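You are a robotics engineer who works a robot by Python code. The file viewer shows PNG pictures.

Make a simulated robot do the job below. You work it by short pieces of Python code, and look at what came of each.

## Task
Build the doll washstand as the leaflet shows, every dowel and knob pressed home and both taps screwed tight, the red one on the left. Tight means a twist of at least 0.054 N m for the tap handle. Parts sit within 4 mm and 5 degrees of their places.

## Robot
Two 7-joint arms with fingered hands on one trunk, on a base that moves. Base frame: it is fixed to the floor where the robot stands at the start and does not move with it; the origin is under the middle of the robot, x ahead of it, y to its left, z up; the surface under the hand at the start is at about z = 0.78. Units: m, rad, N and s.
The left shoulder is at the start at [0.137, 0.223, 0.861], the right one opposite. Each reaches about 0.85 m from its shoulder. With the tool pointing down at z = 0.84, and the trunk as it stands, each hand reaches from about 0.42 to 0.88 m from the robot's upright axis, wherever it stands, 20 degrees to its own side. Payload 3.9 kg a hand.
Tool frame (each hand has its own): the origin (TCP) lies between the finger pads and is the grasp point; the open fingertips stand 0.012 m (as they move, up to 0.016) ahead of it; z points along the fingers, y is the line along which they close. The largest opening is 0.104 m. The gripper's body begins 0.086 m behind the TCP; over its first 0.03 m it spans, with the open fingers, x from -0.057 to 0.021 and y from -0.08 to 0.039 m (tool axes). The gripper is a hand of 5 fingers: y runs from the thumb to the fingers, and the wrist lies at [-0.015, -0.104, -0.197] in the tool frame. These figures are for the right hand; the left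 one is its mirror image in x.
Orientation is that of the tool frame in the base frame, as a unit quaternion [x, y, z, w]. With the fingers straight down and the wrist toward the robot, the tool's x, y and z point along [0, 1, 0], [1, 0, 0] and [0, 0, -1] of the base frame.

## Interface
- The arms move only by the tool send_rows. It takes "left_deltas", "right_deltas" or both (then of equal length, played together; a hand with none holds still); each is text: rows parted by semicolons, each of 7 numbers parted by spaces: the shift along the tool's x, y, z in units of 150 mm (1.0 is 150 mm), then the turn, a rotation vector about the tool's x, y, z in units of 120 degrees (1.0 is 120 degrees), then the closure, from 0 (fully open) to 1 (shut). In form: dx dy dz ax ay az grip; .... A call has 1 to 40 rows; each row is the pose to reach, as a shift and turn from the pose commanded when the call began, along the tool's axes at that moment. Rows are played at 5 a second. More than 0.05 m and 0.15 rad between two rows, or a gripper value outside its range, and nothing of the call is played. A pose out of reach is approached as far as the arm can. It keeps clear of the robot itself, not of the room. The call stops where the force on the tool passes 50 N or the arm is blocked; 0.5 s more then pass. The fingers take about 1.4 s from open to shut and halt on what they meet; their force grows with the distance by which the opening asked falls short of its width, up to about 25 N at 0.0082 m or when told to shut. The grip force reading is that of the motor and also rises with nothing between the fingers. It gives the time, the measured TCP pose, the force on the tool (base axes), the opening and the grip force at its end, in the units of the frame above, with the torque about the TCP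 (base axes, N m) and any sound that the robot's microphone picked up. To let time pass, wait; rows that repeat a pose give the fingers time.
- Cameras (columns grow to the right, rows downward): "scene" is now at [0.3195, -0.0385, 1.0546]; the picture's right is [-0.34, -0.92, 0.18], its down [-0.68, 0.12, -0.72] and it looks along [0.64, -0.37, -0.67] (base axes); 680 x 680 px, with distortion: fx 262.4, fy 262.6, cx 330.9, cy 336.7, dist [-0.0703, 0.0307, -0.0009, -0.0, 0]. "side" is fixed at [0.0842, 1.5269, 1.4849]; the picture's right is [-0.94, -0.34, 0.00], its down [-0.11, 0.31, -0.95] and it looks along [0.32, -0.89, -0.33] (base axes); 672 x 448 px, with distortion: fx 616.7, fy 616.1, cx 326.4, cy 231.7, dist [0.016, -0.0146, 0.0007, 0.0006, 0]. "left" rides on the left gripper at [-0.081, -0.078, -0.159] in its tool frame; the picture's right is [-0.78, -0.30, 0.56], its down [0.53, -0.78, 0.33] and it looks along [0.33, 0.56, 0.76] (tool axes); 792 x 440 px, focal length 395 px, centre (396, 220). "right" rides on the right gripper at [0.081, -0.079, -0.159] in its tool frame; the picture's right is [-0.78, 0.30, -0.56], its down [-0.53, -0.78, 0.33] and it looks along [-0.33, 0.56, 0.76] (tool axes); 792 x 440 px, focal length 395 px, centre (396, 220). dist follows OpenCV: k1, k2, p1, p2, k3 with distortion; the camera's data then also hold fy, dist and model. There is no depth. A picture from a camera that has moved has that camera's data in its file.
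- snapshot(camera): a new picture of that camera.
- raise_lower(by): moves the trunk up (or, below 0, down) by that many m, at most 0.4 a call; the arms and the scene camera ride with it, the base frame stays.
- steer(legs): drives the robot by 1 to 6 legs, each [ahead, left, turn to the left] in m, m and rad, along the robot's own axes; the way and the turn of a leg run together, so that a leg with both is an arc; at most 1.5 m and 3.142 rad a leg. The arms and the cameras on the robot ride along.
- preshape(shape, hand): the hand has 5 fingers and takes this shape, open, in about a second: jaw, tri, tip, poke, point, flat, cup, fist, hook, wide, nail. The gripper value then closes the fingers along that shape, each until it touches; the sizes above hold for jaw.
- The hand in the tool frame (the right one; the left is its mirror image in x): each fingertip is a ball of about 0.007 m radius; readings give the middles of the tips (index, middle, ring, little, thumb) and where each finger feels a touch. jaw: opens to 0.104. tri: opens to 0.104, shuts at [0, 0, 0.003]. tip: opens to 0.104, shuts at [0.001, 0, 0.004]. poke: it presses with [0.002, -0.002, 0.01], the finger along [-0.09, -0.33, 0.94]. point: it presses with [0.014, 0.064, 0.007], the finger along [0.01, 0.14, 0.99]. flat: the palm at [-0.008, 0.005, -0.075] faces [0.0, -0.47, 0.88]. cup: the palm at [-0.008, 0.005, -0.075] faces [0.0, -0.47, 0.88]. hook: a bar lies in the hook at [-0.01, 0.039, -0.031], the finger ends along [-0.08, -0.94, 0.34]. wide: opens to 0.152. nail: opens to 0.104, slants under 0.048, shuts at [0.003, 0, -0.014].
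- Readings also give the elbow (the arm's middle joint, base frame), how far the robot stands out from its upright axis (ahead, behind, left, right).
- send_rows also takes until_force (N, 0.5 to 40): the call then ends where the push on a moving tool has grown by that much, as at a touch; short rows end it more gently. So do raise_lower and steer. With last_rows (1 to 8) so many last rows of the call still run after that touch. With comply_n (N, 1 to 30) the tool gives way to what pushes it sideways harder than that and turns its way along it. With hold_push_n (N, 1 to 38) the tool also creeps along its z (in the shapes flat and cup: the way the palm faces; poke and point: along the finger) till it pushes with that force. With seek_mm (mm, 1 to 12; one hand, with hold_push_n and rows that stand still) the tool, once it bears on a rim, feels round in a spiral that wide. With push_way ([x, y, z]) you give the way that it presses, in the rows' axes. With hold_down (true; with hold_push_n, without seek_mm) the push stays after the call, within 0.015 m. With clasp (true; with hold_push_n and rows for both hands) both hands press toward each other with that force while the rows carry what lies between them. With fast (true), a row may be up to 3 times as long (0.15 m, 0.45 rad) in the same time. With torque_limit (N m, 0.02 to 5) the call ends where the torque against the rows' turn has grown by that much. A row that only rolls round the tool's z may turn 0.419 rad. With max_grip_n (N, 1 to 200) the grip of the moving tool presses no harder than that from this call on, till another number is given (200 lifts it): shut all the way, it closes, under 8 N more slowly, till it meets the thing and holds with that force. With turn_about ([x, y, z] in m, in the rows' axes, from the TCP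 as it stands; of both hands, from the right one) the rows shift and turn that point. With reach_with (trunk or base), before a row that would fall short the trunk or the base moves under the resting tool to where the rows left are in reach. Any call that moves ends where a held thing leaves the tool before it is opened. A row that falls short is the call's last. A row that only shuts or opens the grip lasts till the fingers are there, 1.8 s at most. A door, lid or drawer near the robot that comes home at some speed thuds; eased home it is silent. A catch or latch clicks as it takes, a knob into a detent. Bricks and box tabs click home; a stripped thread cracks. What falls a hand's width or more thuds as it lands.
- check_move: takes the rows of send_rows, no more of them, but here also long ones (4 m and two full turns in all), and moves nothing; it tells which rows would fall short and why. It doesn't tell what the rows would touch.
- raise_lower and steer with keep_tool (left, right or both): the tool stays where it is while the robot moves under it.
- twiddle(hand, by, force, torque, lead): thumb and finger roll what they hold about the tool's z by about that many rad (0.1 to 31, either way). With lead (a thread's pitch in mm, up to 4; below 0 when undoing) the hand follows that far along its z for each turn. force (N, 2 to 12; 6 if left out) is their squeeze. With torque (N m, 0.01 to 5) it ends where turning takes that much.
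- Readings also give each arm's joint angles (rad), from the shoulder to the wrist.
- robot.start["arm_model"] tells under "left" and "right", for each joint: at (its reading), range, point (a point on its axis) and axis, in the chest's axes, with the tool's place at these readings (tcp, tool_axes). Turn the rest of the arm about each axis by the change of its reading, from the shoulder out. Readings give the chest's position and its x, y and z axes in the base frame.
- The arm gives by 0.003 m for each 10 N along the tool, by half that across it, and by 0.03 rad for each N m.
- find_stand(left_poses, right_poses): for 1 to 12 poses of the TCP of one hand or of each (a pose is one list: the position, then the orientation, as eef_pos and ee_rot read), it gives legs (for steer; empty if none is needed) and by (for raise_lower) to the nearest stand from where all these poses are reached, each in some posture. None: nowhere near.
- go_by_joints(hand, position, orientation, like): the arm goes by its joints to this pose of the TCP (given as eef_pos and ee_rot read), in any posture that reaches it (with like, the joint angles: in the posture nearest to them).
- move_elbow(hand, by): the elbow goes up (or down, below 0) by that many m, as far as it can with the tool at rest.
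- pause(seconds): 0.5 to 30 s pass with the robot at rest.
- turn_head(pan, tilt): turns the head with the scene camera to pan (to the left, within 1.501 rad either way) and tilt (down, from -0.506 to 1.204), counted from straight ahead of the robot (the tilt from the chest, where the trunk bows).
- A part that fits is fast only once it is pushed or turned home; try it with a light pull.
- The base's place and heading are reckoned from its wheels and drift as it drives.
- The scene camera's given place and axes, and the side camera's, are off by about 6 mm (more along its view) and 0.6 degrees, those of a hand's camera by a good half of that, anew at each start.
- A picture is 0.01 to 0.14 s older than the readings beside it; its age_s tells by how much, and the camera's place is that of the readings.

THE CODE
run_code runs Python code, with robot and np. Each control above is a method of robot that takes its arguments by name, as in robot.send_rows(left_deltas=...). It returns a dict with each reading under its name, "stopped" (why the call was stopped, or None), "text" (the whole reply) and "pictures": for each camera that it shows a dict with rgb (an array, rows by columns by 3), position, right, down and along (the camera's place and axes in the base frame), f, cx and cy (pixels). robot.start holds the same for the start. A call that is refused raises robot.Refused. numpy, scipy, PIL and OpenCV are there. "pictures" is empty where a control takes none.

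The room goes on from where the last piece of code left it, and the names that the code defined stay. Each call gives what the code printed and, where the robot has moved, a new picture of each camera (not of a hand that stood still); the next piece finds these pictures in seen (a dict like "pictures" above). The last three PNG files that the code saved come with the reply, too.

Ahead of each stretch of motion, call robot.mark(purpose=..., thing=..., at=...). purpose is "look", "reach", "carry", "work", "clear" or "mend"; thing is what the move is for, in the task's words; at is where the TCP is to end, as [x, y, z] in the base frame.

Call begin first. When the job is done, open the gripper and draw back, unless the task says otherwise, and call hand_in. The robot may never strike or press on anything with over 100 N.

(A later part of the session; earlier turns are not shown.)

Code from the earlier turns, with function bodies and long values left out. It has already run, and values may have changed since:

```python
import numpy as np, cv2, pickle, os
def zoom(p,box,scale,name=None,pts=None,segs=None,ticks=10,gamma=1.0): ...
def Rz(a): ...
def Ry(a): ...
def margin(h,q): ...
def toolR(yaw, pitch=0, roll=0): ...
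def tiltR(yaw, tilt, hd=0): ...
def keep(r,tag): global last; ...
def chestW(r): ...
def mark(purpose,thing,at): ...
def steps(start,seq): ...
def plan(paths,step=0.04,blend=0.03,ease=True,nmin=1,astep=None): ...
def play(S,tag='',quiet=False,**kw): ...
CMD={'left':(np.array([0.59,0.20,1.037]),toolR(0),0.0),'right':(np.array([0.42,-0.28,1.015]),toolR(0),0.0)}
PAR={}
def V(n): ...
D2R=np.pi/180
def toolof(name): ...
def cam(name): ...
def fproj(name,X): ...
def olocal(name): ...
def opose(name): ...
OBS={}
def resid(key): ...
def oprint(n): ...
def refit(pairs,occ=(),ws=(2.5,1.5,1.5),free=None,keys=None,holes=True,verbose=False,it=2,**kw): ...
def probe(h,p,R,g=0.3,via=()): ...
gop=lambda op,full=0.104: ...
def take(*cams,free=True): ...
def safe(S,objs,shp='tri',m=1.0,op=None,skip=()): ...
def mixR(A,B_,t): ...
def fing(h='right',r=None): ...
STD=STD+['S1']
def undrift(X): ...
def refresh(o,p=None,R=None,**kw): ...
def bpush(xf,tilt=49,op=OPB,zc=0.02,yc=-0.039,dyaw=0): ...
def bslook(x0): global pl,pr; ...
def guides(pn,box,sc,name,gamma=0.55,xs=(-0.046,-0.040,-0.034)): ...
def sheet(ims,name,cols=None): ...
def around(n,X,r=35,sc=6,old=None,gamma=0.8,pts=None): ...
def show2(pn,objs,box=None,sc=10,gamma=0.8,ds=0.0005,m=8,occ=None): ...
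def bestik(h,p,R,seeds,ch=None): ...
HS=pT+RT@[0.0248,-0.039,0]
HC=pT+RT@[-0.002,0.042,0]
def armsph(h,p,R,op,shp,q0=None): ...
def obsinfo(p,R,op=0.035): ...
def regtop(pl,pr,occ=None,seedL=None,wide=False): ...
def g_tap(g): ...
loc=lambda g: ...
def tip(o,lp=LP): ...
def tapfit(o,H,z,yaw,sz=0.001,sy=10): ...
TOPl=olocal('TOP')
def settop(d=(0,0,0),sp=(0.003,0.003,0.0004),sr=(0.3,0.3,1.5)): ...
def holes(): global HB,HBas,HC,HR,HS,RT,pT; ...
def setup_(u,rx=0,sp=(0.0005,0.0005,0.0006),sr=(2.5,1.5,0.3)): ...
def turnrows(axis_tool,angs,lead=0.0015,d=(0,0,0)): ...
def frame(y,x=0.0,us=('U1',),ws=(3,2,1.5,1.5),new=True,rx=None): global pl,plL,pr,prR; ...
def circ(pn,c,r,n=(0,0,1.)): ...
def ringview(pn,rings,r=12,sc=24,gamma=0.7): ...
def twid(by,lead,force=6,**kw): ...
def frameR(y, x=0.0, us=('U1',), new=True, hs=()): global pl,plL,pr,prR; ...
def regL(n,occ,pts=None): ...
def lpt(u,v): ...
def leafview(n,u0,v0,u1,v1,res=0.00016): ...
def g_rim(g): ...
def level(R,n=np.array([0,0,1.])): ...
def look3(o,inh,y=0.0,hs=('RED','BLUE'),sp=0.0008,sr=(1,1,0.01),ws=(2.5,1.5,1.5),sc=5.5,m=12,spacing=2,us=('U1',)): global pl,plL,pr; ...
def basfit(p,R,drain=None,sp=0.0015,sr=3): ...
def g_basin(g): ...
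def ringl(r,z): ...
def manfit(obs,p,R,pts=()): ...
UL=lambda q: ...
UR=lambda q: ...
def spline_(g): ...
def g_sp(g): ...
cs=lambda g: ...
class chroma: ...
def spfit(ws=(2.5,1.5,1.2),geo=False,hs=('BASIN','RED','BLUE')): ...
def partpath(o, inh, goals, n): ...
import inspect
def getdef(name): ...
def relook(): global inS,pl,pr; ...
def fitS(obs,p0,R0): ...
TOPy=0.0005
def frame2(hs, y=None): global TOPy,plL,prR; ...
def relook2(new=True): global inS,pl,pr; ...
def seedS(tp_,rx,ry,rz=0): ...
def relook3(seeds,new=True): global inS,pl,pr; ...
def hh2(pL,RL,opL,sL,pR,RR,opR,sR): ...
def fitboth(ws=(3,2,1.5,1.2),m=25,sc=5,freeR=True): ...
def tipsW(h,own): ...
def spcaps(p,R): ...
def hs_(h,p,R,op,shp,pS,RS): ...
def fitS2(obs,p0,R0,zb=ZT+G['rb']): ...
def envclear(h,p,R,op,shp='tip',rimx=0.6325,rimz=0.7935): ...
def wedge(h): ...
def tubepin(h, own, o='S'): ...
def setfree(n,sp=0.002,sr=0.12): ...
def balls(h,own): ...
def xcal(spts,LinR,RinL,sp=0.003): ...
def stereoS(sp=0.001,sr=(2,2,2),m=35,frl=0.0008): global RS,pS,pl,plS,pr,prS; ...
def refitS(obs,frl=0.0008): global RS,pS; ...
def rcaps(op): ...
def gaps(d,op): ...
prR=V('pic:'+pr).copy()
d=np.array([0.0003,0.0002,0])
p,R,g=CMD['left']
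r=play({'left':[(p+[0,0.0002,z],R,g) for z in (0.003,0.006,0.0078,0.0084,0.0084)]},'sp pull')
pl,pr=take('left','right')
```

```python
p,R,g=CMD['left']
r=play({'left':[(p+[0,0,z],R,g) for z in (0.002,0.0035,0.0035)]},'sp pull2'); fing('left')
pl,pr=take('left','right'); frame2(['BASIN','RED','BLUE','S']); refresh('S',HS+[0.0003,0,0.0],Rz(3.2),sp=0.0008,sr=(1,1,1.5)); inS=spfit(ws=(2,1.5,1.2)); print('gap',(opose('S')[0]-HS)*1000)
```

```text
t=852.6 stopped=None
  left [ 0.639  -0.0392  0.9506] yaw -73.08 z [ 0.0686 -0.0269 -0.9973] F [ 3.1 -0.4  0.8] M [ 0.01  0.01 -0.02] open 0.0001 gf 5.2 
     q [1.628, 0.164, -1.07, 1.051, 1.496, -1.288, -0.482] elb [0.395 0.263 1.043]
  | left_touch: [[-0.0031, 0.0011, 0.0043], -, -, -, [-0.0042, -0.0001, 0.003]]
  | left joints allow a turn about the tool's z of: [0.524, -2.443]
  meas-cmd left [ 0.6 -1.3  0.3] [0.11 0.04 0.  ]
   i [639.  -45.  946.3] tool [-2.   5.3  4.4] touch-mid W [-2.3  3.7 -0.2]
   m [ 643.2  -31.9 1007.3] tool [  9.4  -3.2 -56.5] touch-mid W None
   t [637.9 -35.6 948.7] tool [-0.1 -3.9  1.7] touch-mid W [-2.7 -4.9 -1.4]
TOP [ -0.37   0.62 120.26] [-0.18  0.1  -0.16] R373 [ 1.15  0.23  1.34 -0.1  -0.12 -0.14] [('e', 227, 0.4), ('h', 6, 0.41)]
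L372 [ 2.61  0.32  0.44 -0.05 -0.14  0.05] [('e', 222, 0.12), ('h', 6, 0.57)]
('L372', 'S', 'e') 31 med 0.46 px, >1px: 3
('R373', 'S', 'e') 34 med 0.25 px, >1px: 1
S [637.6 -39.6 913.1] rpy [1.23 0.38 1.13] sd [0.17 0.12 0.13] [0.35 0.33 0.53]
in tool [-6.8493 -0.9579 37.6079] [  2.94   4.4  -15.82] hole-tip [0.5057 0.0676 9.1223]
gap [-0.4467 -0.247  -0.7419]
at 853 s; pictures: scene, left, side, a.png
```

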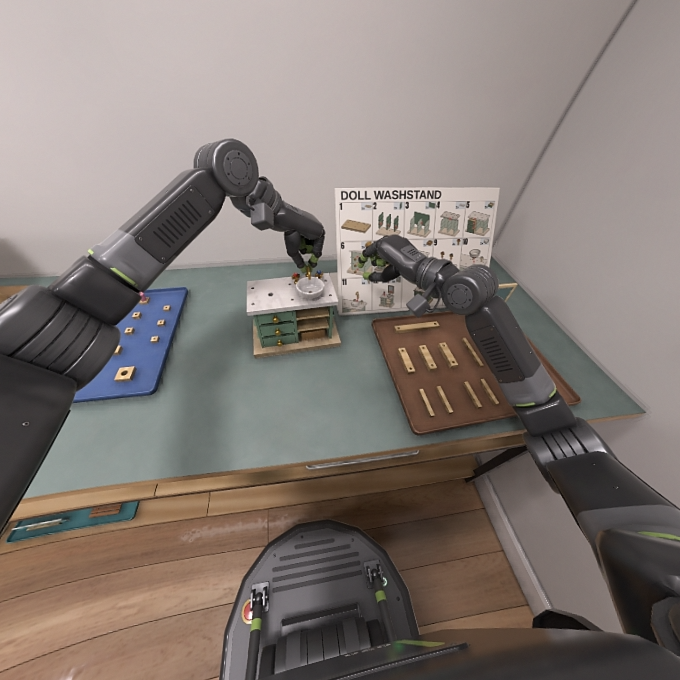

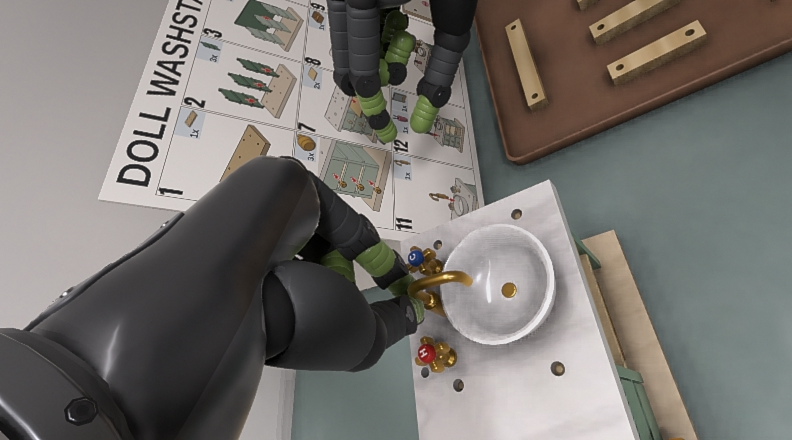

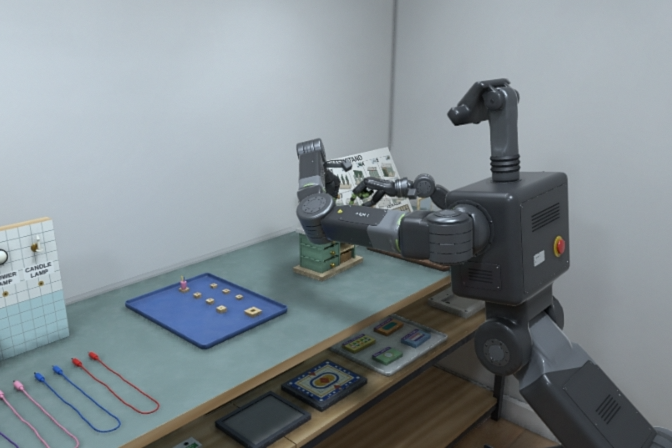

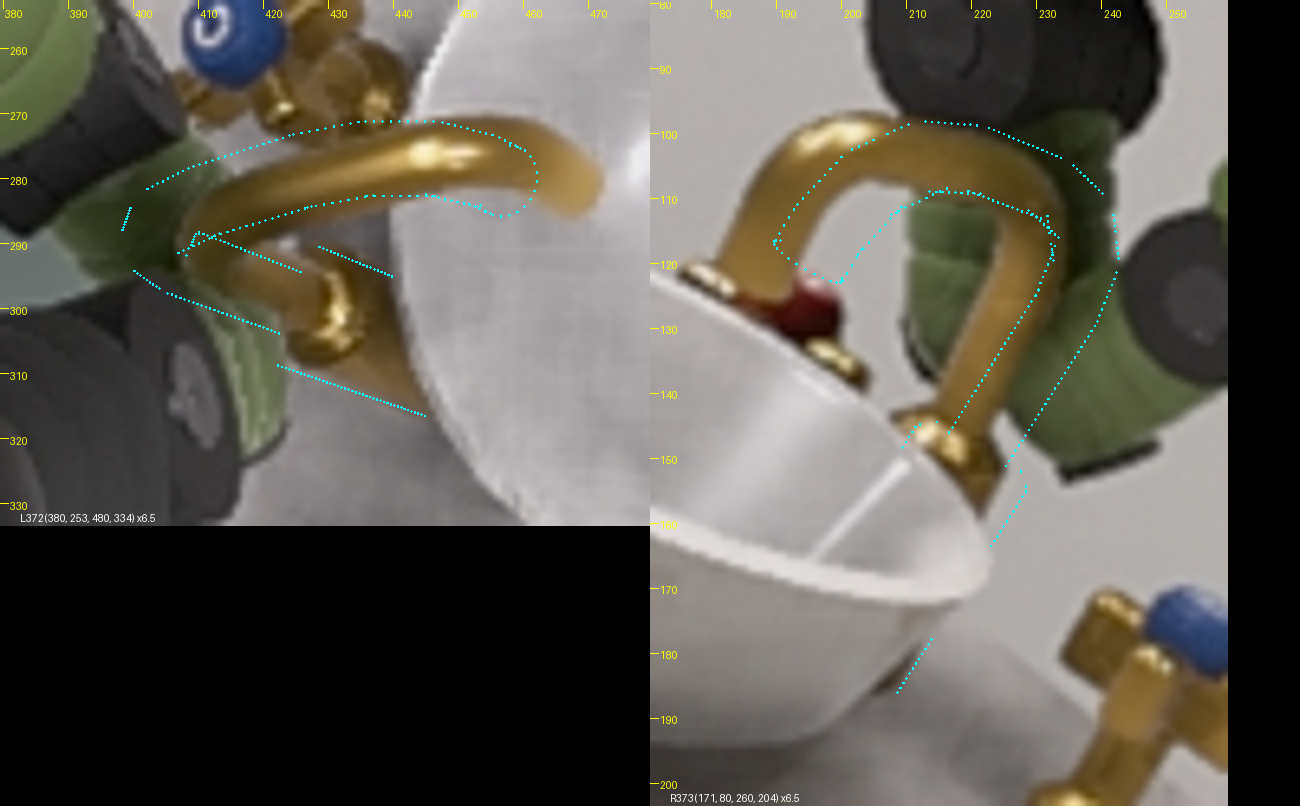

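```python
refresh('S',HS+[-0.0003,0,0.0002],Rz(3.2)@Ry(-6),sp=0.0008,sr=(1,2,1.5)); inS=spfit(ws=(3,2,1.5,1.2)); print('gap',(opose('S')[0]-HS)*1000)
p,R,g=CMD['left']
mark('clear','spout',p)
r=play({'left':[(p,R,gop(0.012))]},'L open'); fing('left')
pl,pr=take('left','right'); frame2(['BASIN','RED','BLUE','S'])
def seatfit(pitches=(0,-3,-6)):
    global inS
    best=[]
    for ry in pitches:
        refresh('S',HS+[0.0,0,0.0],Rz(3.2)@Ry(ry),sp=0.0008,sr=(1,2,1.5))
        with chroma([pl,pr],mode='brass'):
            refit([(n,'S') for n in (pl,pr)],occ=['TOP','BASIN','RED','BLUE'],ws=(3,2,1.5,1.2),free=['obj:S'],spacing=1.5,thr=12)
        k=sum((np.abs(resid((n,'S','e'))*OBS[(n,'S','e')]['sig'])<0.6).sum() for n in (pl,pr) if (n,'S','e') in OBS); best.append((k,opose('S')))
    k,(p_,R_)=max(best,key=lambda t:t[0]); refresh('S',p_,R_,sp=0.0008,sr=(1,2,1.5)); inS=spfit(); print('gap',(opose('S')[0]-HS)*1000)
seatfit()
```

```text
('L372', 'S', 'e') 96 med 0.27 px, >1px: 1
('R373', 'S', 'e') 90 med 0.37 px, >1px: 2
S [637.9 -39.5 914. ] rpy [-0.71 -7.13  3.34] sd [0.12 0.09 0.09] [0.17 0.22 0.19]
in tool [-6.3961 -0.9338 36.7509] [  1.15  -3.17 -13.85] hole-tip [-0.9762  0.1555  8.1764]
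gap [-0.0679 -0.1127  0.1407]
t=853.6 stopped=None
  left [ 0.6368 -0.039   0.9496] yaw -73.08 z [ 0.0686 -0.0269 -0.9973] F [ 0.5 -0.4  0.4] M [ 0.01 -0.01  0.01] open 0.013 gf 0.0 
     q [1.627, 0.164, -1.072, 1.054, 1.496, -1.29, -0.482] elb [0.393 0.266 1.044]
  | left_mean force: [0.89, -0.04, 0.11]
  | right_mean force: [0.03, 0.1, 0.11]
  | left joints allow a turn about the tool's z of: [0.524, -2.443]
  meas-cmd left [-1.6 -1.1 -0.7] [0.11 0.04 0.  ]
   i [640.7 -51.7 946. ] tool [-0.2 13.1  4.2] touch-mid W None
   m [640.4 -32.4 996.9] tool [  8.1  -3.1 -47.1] touch-mid W None
   t [632.3 -24.8 945.8] tool [ -0.4 -15.1   3.1] touch-mid W None
TOP [ -0.35   0.6  120.26] [-0.18  0.09 -0.15] R375 [ 1.11  0.14  1.32 -0.11 -0.12 -0.14] [('e', 226, 0.41), ('h', 8, 0.47)]
L374 [ 3.03  0.74  0.76 -0.06 -0.11 -0.03] [('e', 220, 0.16), ('h', 6, 0.74)]
('L374', 'S', 'e') 106 med 0.33 px, >1px: 6
('R375', 'S', 'e') 133 med 0.27 px, >1px: 2
S [637.9 -39.6 913.8] rpy [-0.06 -3.75  2.56] sd [0.12 0.09 0.08] [0.16 0.21 0.16]
in tool [-5.2912 -0.4675 36.5254] [  1.78   0.2  -14.45] hole-tip [-0.4637  0.2463  8.4407]
gap [-0.0844 -0.2615 -0.0762]
at 854 s; pictures: scene, left, side, a.png
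```

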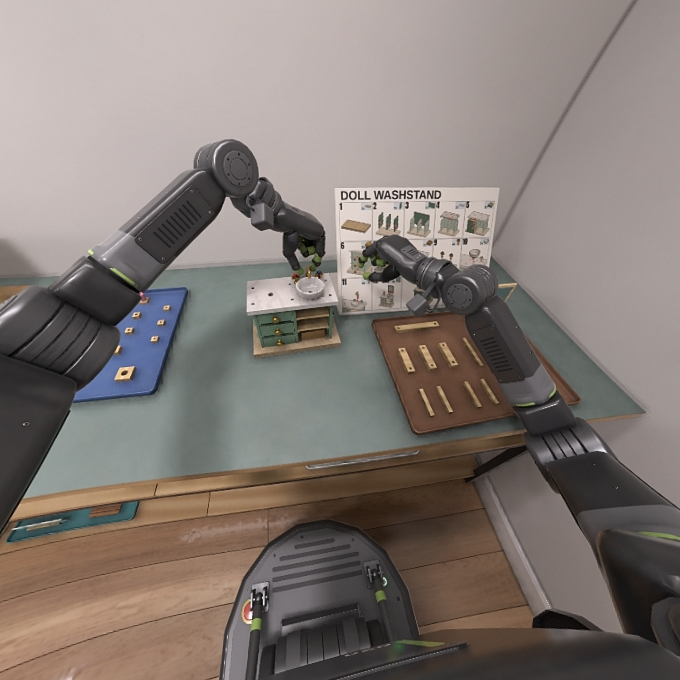

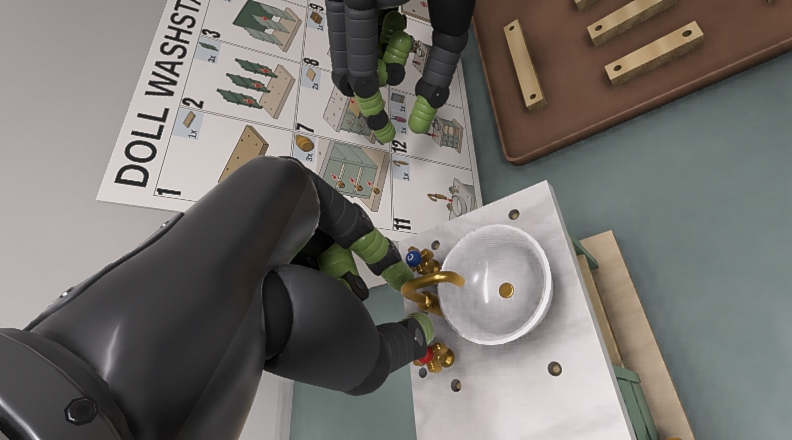

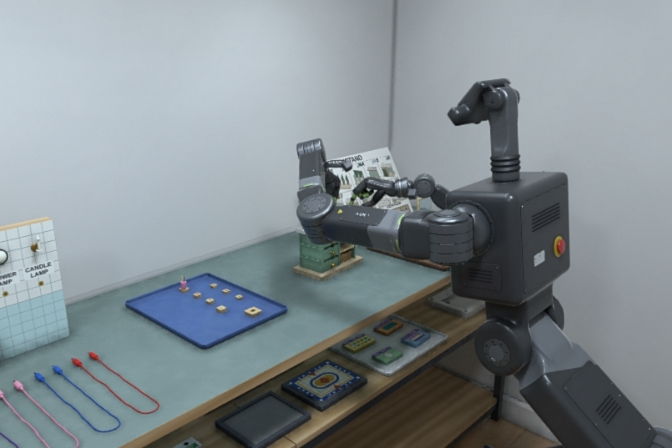

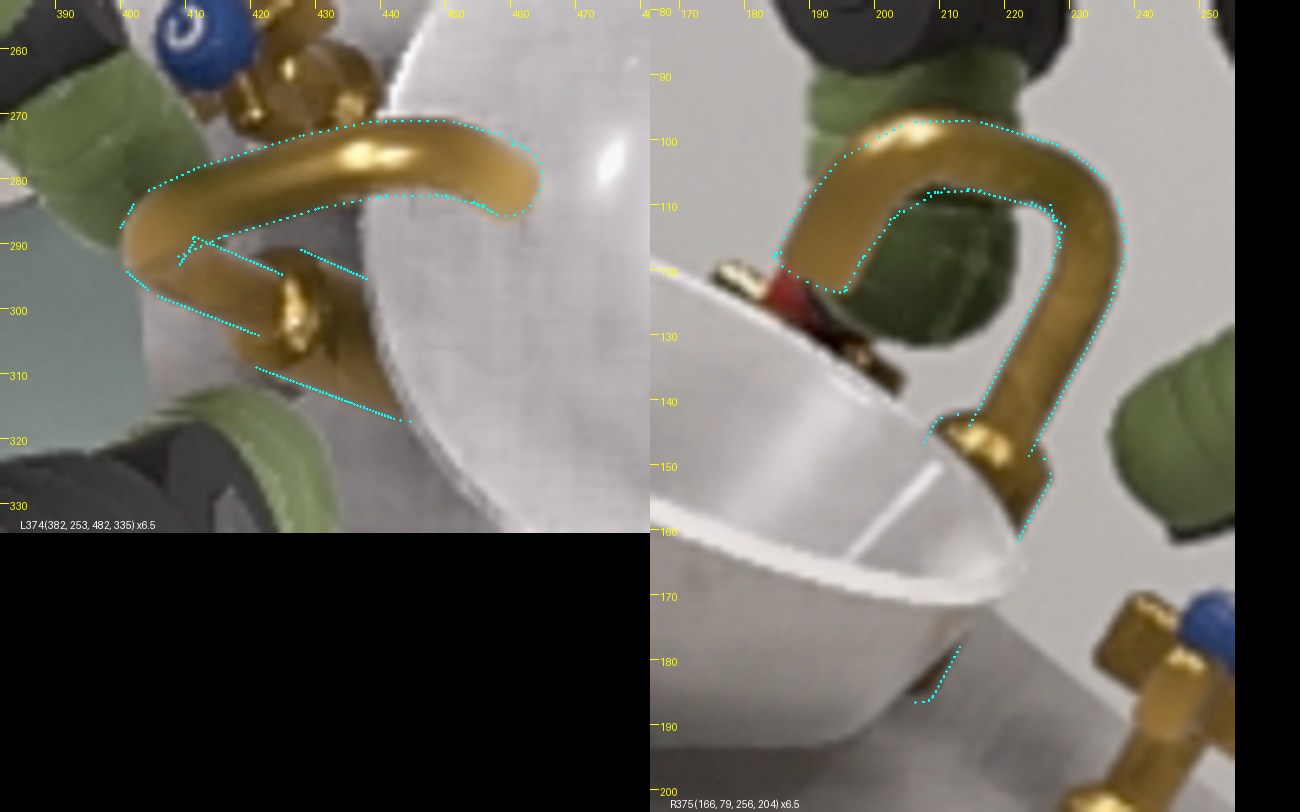

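```python
tp,tR=toolof(pl); pS,RS=opose('S'); c=tp+tR@[-0.001,0.0005,0.0036]; tgt=pS+RS@[0,0,0.0315]; d=tgt-c+[-0.0004,0,0]; print(d*1000)
p,R,g=CMD['left']
mark('mend','spout',p+d)
r=play({'left':[(p+d*0.6,R,gop(0.011)),(p+d,R,gop(0.010))]},'L centre')
pl,pr=take('left','right'); frame2(['BASIN','RED','BLUE','S']); seatfit((-3.7,))
tp,tR=toolof(pl); pS,RS=opose('S'); print('riser in tool',tR.T@(pS+RS@[0,0,0.031]-tp)*1000, np.array(last['left_fingertips'])[[0,4]]*1000)
```

```text
[-4.5219 -1.3451 -1.6964]
t=854.3 stopped=None
  left [ 0.6333 -0.0405  0.9496] yaw -73.08 z [ 0.0686 -0.0269 -0.9973] F [0.3 0.3 0.5] M [-0.01 -0.   -0.02] open 0.0095 gf 0.0 
     q [1.62, 0.173, -1.073, 1.084, 1.489, -1.286, -0.461] elb [0.392 0.264 1.04 ]
  | left joints allow a turn about the tool's z of: [0.524, -2.443]
  meas-cmd left [-0.6 -1.2  1. ] [0.11 0.04 0.  ]
TOP [ -0.35   0.58 120.26] [-0.18  0.09 -0.17] R377 [ 1.11  0.23  1.32 -0.1  -0.12 -0.13] [('e', 220, 0.42), ('h', 8, 0.29)]
L376 [ 2.35  0.82 -0.01 -0.06 -0.1  -0.05] [('e', 213, 0.13), ('h', 6, 0.41)]
('L376', 'S', 'e') 73 med 0.35 px, >1px: 4
('R377', 'S', 'e') 95 med 0.29 px, >1px: 1
S [637.9 -39.5 913.8] rpy [-0.01 -3.81  2.94] sd [0.16 0.13 0.1 ] [0.21 0.28 0.2 ]
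in tool [-0.6157 -0.4899 34.8838] [  1.85   0.14 -14.07] hole-tip [-0.4489  0.065   8.4122]
gap [-0.1073 -0.0916 -0.0482]
riser in tool [-0.7871  0.4999  3.9001] [[ -1.   10.8   4.1]
 [ -0.4 -12.4   3.5]]
at 854 s; pictures: scene, left, side, a.png
```

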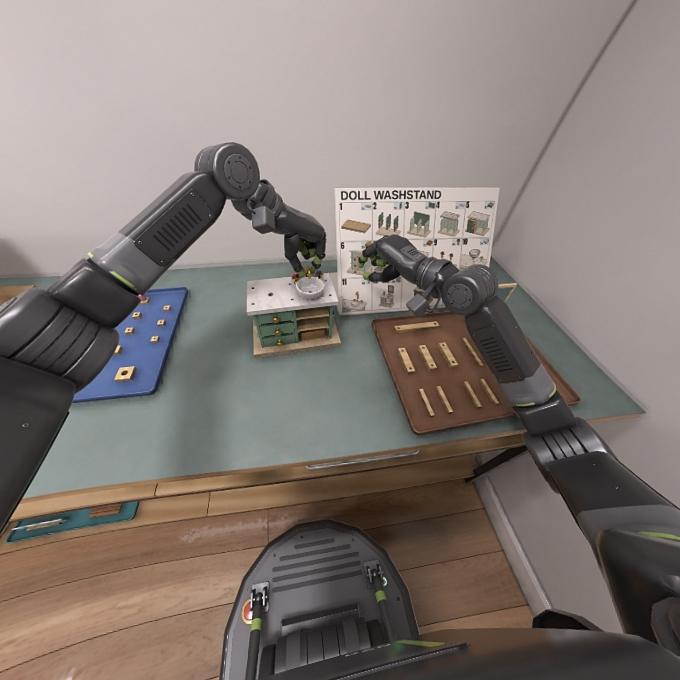

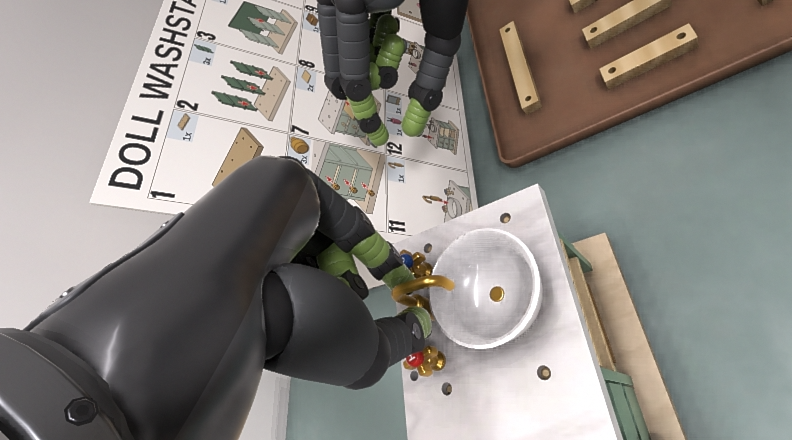

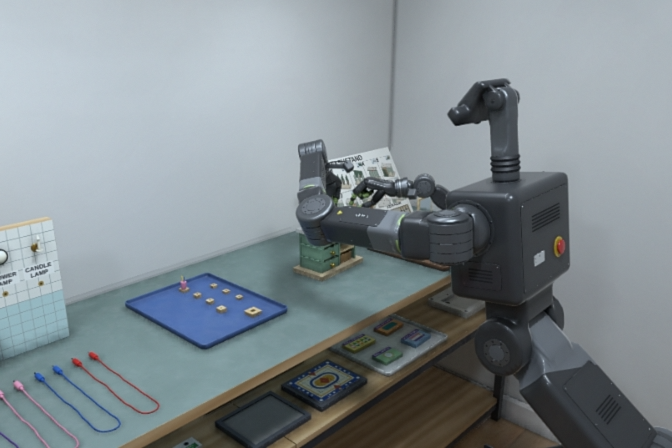

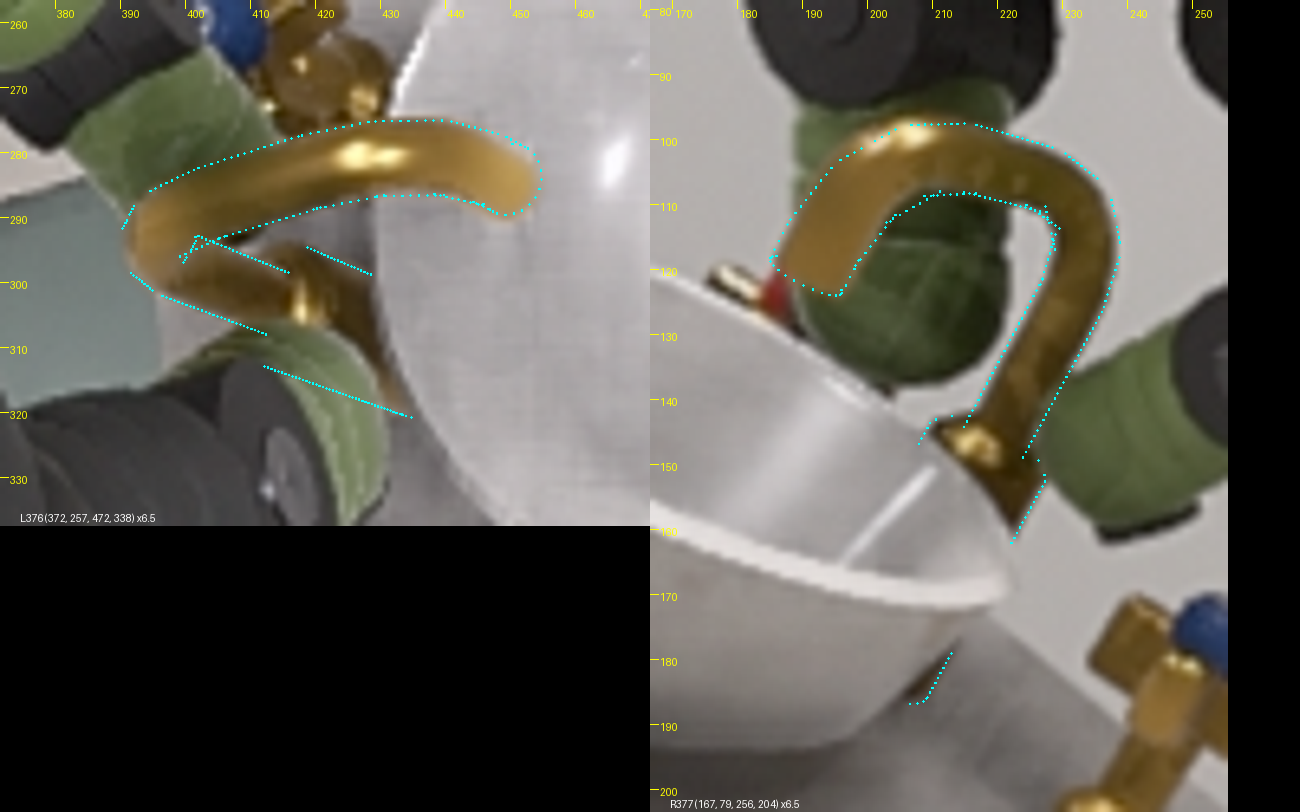

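```python
p,R,g=CMD['left']
r=play({'left':[(p,R,1.0)]},'L close',max_grip_n=7,quiet=True); wedge('left')
mark('work','spout',p+[0.0022,0,-0.002])
r=play({'left':[(p+np.array(d)*1e-3,R,1.0) for d in ((1.2,0.1,-0.5),(2.2,0.1,-2),(2.4,0.2,-4),(2.4,0.2,-6),(2.4,0.2,-7.5))]},'sp plumb',until_force=9); fing('left'); wedge('left')
pl,pr=take('left','right'); frame2(['BASIN','RED','BLUE','S']); seatfit((1.5,0,-2))
```

```text
mid dist 16.0 chord 5.9 offset of touches from the line (tool) [-0.3 -0.1  0.3] angles [12, 1]
t=856.6 stopped=None
  left [ 0.636  -0.0397  0.9459] yaw -73.21 z [ 0.0725 -0.032  -0.9969] F [-0.3 -0.3  7.8] M [-0.02  0.02  0.02] open 0.0028 gf 6.4 
     q [1.613, 0.168, -1.07, 1.068, 1.489, -1.278, -0.476] elb [0.395 0.266 1.039]
  | left_touch: [[-0.0012, 0.0027, 0.0047], -, -, -, [0.0003, -0.0028, 0.0031]]
  | left joints allow a turn about the tool's z of: [0.524, -2.443]
  meas-cmd left [-0.3 -0.6  4.8] [-0.18 -0.19 -0.12]
   i [637.7 -47.4 942.2] tool [-0.9  7.7  4.1] touch-mid W [-1.7  4.7 -0.9]
   m [ 639.   -33.4 1004.6] tool [  8.2  -2.1 -58.5] touch-mid W None
   t [633.8 -32.2 943.3] tool [-0.1 -7.9  2.2] touch-mid W [ 1.9 -4.8 -0.6]
mid dist 15.7 chord 5.9 offset of touches from the line (tool) [ 0.1 -0.1  0.7] angles [15, 8]
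TOP [ -0.22   0.45 120.26] [-0.17  0.12 -0.1 ] R379 [ 0.73  0.4   1.09 -0.11 -0.12 -0.11] [('e', 223, 0.41), ('h', 8, 0.51)]
L378 [ 2.98  0.75 -0.09 -0.04 -0.09  0.03] [('e', 212, 0.2), ('h', 6, 0.47)]
('L378', 'S', 'e') 70 med 0.38 px, >1px: 4
('R379', 'S', 'e') 72 med 0.32 px, >1px: 5
S [637.4 -38.  913.2] rpy [1.92 1.66 2.76] sd [0.22 0.19 0.1 ] [0.28 0.33 0.25]
in tool [-3.0326 -3.2209 32.8181] [  4.05   5.8  -14.05] hole-tip [ 1.095  -1.7211  9.0515]
gap [-0.839   1.4528 -0.6772]
at 857 s; pictures: scene, left, side, a.png
```

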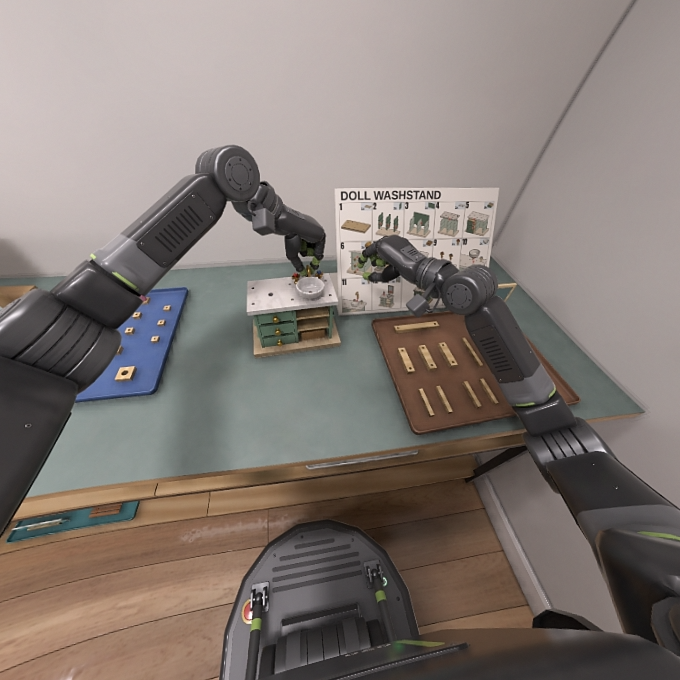

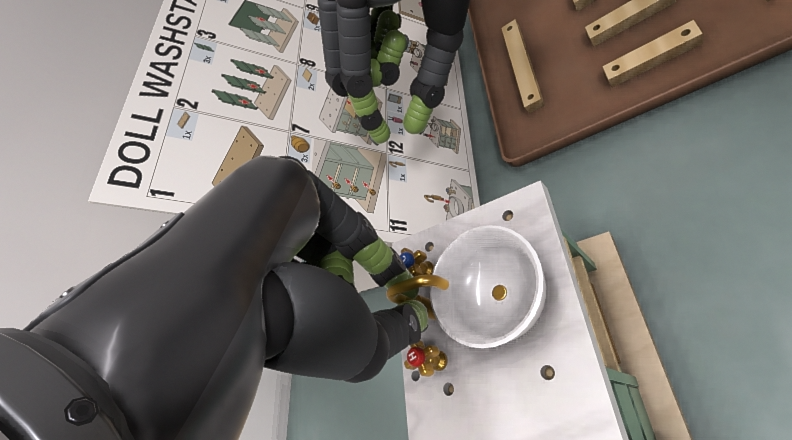

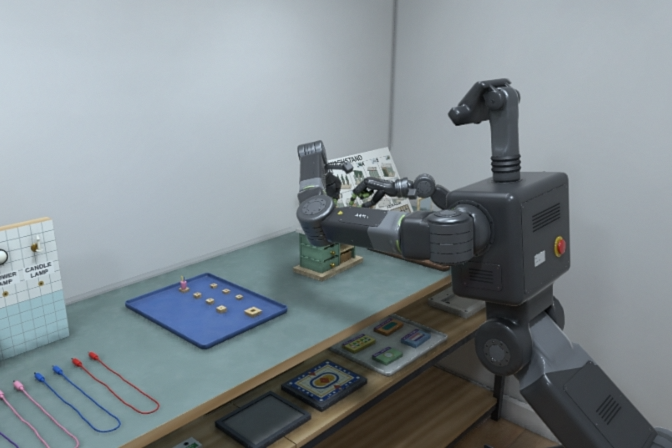

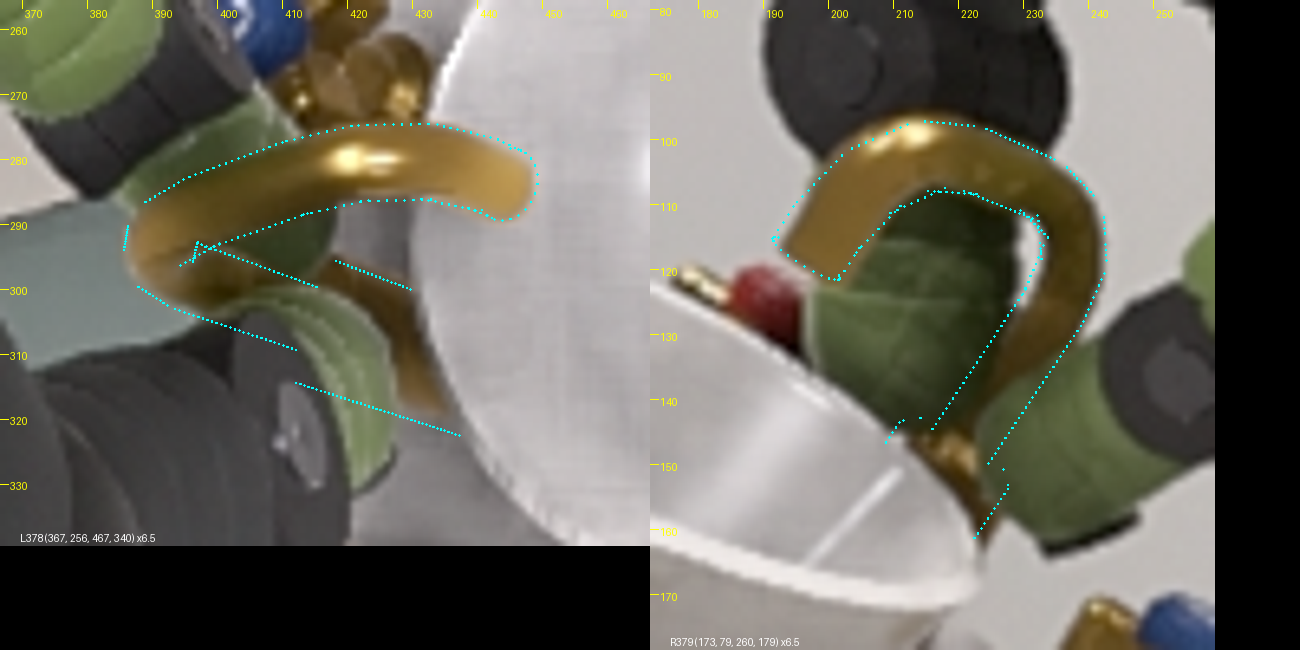

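```python
qL=np.array(last['left_joint angles']); CUP=np.array([0.7795,0.4005,0.802])
for yw in (-20,0,15,30,45):
    row=[]
    for tl in (0,8,15,25):
        R_=tiltR(yw,tl,15); q,e,pts=bestik('left',CUP-R_@[0,0,0.003],R_,[qL,np.array([0.9,0.3,-0.5,0.8,0.5,-1.0,0.3])])
        row.append('%d: err %.1f m %.2f'%(tl,e*1000,margin('left',q).min()))
    print(yw,row)
for yw in (-87,-70,-55,-40):
    q,e,pts=bestik('left',HC+[0,0,0.012],toolR(yw),[qL]); print('place',yw,e,round(margin('left',q).min(),2))
print(chestW(last)); print(probe('left',CUP,toolR(15),via=[(np.array([0.66,0.1,1.0]),toolR(-30))]))
for o in ('p_cuptop','p_brushY','p_brushB'): print(o,opose(o)[0])
```

```text
-20 ['0: err 28.8 m 0.04', '8: err 2.6 m 0.09', '15: err 0.0 m 0.55', '25: err 0.0 m 0.81']
0 ['0: err 13.0 m 0.00', '8: err 0.0 m 0.57', '15: err 0.0 m 0.78', '25: err 0.0 m 0.96']
15 ['0: err 0.0 m 0.21', '8: err 0.0 m 0.67', '15: err 0.0 m 0.85', '25: err 0.0 m 1.01']
30 ['0: err 0.1 m 0.19', '8: err 0.0 m 0.66', '15: err 0.0 m 0.84', '25: err 0.0 m 1.00']
45 ['0: err 9.0 m 0.00', '8: err 0.0 m 0.56', '15: err 0.0 m 0.77', '25: err 0.0 m 0.94']
place -87 3.1679961299847493e-08 0.56
place -70 1.425914922940401e-08 0.68
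place -55 7.9980543466879e-09 0.74
place -40 5.170137607737307e-09 0.74
(array([0.0315, 0.0039, 1.0693]), array([[ 0.9886,  0.0004,  0.1505],
       [-0.0002,  1.    , -0.0011],
       [-0.1505,  0.001 ,  0.9886]]))
every row is in reach
p_cuptop [0.7814 0.3996 0.8108]
p_brushY [0.7868 0.3999 0.8263]
p_brushB [0.7767 0.3991 0.8262]
at 857 s; pictures: scene, side
```

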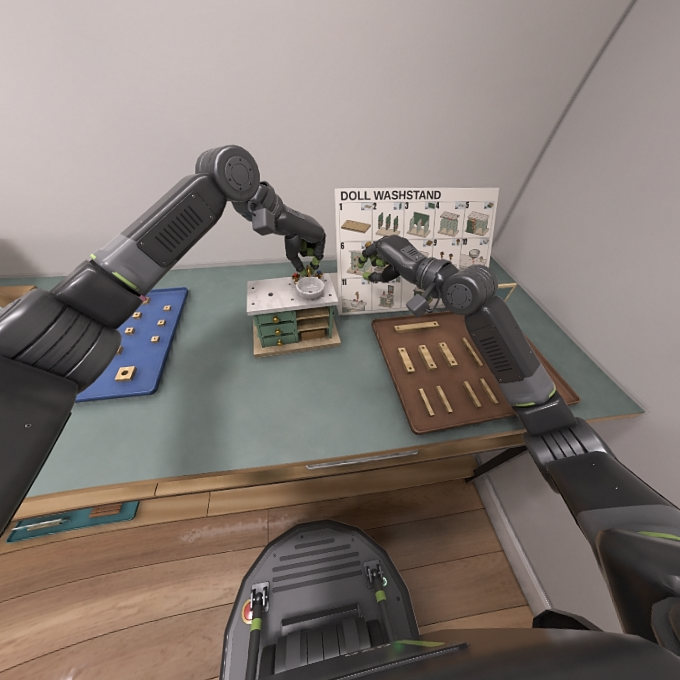

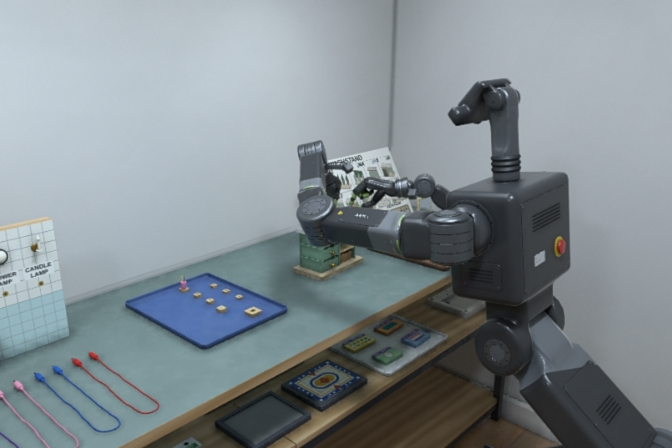

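```python
p,R,g=CMD['left']
mark('clear','spout',p+[0,0,0.04])
r=play({'left':[(p+[0,0,z],R,g) for z in (0.0025,0.0046)]},'ease',quiet=True); print(r['left_contact_force'])
p,R,g=CMD['left']
r=play({'left':[(p,R,gop(0.011))]},'L open',quiet=True)
Rcup=tiltR(22,5,22); preC=CUP-Rcup@[0,0,0.003]-Rcup[:,2]*0.048
S_=plan({'left':[(p+[0,0,0.034],R,gop(0.016)),(p+[0.0,0.06,0.055],mixR(R,Rcup,0.1),gop(0.03)),(np.array([0.72,0.30,0.95]),mixR(R,Rcup,0.8),gop(0.03)),(preC,Rcup,gop(0.03))]},step=0.042,blend=0.02)
# first rows straight up
SL=[(p+[0,0,z],R,gop(o)) for z,o in ((0.004,0.012),(0.014,0.014),(0.028,0.016))]
c0=CMD['left']; CMD['left']=SL[-1]
S2=plan({'left':[(p+[0.0,0.02,0.05],R,gop(0.022)),(np.array([0.71,0.27,0.96]),mixR(R,Rcup,0.75),gop(0.03)),(preC,Rcup,gop(0.03))]},step=0.044,blend=0.04); CMD['left']=c0
S_={'left':SL+S2['left']}; print(len(S_['left']),steps(c0,S_['left']))
offL=np.array([0.0028,0.0007,0.0]); pS,RS=HS,Rz(3)
print([hs_('left',s[0]+offL,s[1],0.104*(1-s[2]),'tip',pS,RS)[0] for s in S_['left'][:8]])
ok=safe(S_,['TOP','BASIN','cup'],'tip')
if ok:
    mark('reach','cup',preC); r=play(S_,'to cup')
    pl,pr=take('left','right')
    PAR['pic:'+pr]['v'][:]=prR
    settop(np.array([0,TOPy,0])-np.r_[TOPl[0][:2],0],sp=(0.0003,0.003,0.00008),sr=(0.05,0.05,0.2)); PAR['pic:'+pr]['m'][:]=prR; PAR['pic:'+pr]['s'][:3]=0.0003; PAR['pic:'+pr]['s'][3:]=0.06*D2R
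    refit([(pr,'board'),(pr,'TOP')],occ=STD+['BASIN','RED','BLUE'],free=['pic:'+pr,'obj:TOP'],ws=(3,2,1.5)); holes(); print(olocal('TOP')[0]*1000)
    refresh('S',HS+[0.0001,0,-0.0001],Rz(3),sp=0.0002,sr=(1.5,1.5,1.5))
    with chroma([pr],mode='brass'): refit([(pr,'S')],occ=['TOP','BASIN','RED','BLUE'],ws=(3,2,1.5,1.2),free=['obj:S'],spacing=1.5,thr=12,verbose=True)
    oprint('S'); uv=fproj(pl,CUP)
    sheet([show2(pr,['S'],m=25,sc=6,occ=['S','BASIN','TOP']),zoom(cam(pl),(int(uv[0])-55,int(uv[1])-55,int(uv[0])+55,int(uv[1])+55),7,gamma=0.85)],'a.png')
```

```text
[-0.7, 0.5, 2.6]
20 (np.float64(0.04371013967476203), 0.1310500412485153)
[2.8, 4.0, 8.5, 15.6, 29.7, 51.3, 78.3, 106.6]
left clear [(3.4, 'BASIN', 'thumb', 0), (4.5, 'BASIN', 'thumb', 1), (7.4, 'BASIN', 'thumb', 2)]
left 20 rows; sim err 0.0001 margin 0.55 elbow zmin 1.02 q end [ 1.55  0.54 -1.16  0.69  0.85 -1.02  0.59] elb [0.36 0.38 1.02]
every row is in reach
t=863.8 stopped=None
  left [0.7748 0.3978 0.8531] yaw 22.09 z [ 0.0824  0.0298 -0.9962] F [-0.7 -0.1  0.8] M [-0.01  0.01 -0.02] open 0.0304 gf 0.2 
     q [1.539, 0.56, -1.138, 0.742, 0.827, -1.04, 0.602] elb [0.353 0.387 1.018]
  | left joints allow a turn about the tool's z of: [0.524, -0.524]
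  meas-cmd left [-0.6 -1.1  0.3] [-0.17 -0.09  0.07]
[ -0.0453   0.49   120.3006]
('R381', 'S', 'e') 130 med 0.22 px, >1px: 4
S [638.6 -39.6 913.4] rpy [-0.34  0.2   2.1 ] sd [0.17 0.14 0.12] [0.27 0.26 0.24]
at 864 s; pictures: scene, left, side, a.png
```

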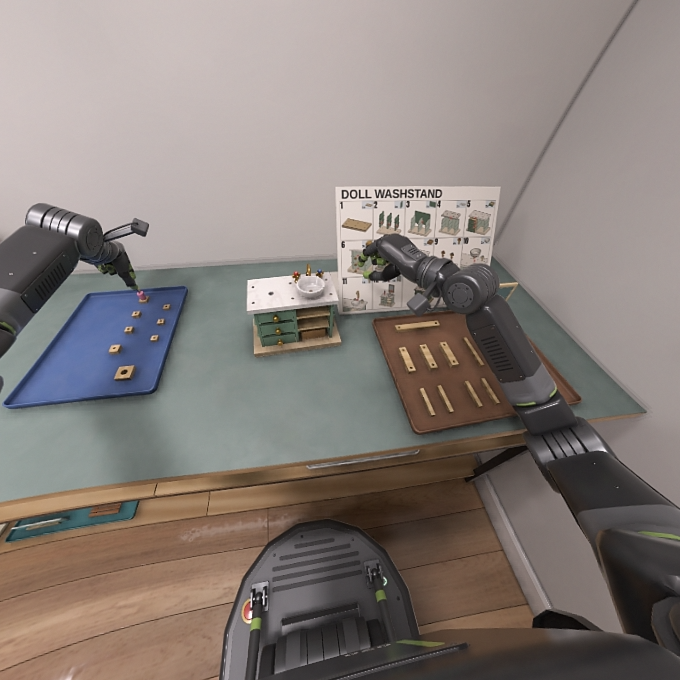

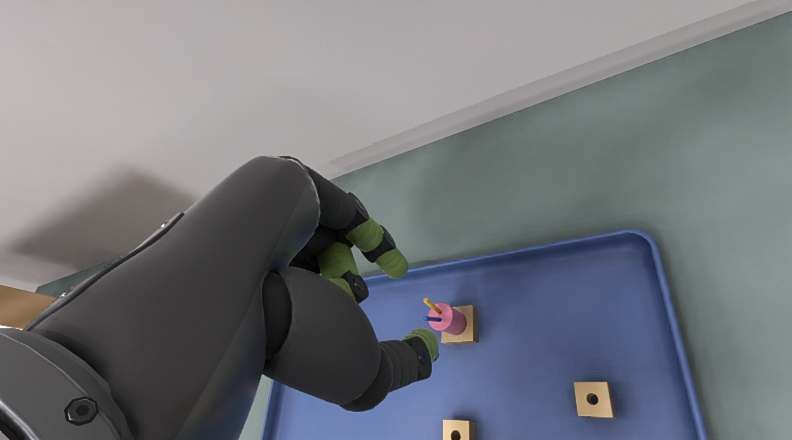

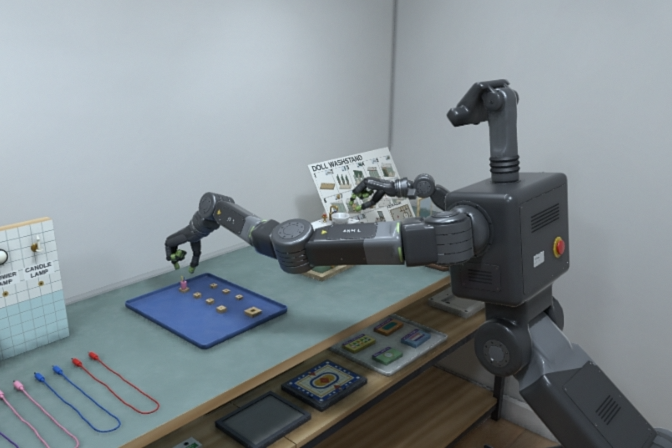

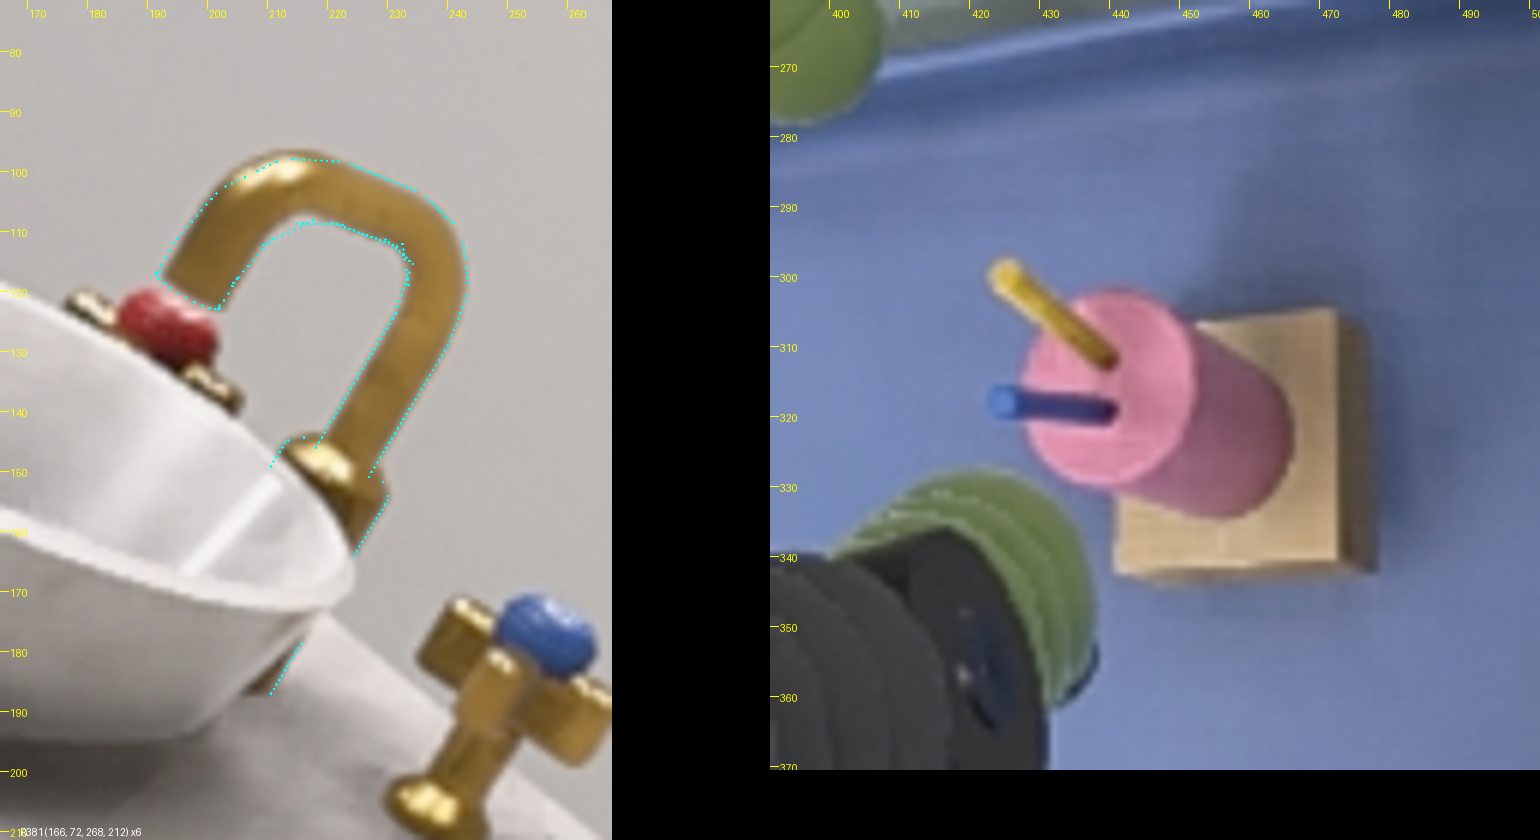

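```python
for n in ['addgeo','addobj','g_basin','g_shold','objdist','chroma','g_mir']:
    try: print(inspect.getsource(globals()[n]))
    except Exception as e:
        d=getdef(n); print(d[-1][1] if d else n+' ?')
ims=[]
for n in ('L242','L246','L271','L272','L305','L307','L309',pl):
    uv=fproj(n,CUP); print(n,np.round(uv),np.round(cam(n)['position'],3),np.round(V('pic:'+n)[:3]*1000,1))
    ims.append(zoom(cam(n),(int(uv[0])-38,int(uv[1])-38,int(uv[0])+38,int(uv[1])+38),5,gamma=0.85))
sheet(ims,'a.png',4)
```

```text
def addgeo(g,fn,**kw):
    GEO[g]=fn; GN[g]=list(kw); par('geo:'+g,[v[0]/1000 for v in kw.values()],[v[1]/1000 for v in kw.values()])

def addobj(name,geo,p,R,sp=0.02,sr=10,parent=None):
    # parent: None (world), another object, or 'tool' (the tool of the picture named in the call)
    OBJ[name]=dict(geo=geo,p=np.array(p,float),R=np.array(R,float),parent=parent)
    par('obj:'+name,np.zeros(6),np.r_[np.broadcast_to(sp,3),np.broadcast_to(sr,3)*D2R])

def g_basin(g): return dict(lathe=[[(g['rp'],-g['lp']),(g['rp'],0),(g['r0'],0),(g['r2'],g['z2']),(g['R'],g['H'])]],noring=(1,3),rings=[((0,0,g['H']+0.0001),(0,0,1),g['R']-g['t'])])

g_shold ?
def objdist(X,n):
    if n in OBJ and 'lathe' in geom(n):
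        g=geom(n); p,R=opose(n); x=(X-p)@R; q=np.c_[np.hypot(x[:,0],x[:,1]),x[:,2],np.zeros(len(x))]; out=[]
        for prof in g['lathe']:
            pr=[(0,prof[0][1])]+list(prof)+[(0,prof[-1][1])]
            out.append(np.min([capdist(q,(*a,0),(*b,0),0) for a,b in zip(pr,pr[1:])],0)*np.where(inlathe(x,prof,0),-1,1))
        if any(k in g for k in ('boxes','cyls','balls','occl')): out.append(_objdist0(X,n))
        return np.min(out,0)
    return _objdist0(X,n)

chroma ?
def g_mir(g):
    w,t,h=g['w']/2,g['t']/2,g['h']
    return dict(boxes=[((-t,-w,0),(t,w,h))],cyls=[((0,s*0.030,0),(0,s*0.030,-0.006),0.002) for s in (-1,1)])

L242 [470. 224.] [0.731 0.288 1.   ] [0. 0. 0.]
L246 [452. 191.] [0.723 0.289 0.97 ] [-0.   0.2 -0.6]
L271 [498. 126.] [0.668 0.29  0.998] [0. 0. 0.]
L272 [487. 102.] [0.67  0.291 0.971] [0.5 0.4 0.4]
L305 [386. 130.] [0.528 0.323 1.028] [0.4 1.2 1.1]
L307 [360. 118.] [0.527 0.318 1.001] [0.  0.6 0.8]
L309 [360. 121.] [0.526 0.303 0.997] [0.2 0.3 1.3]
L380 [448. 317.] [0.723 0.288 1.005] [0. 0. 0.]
at 864 s; pictures: a.png
```

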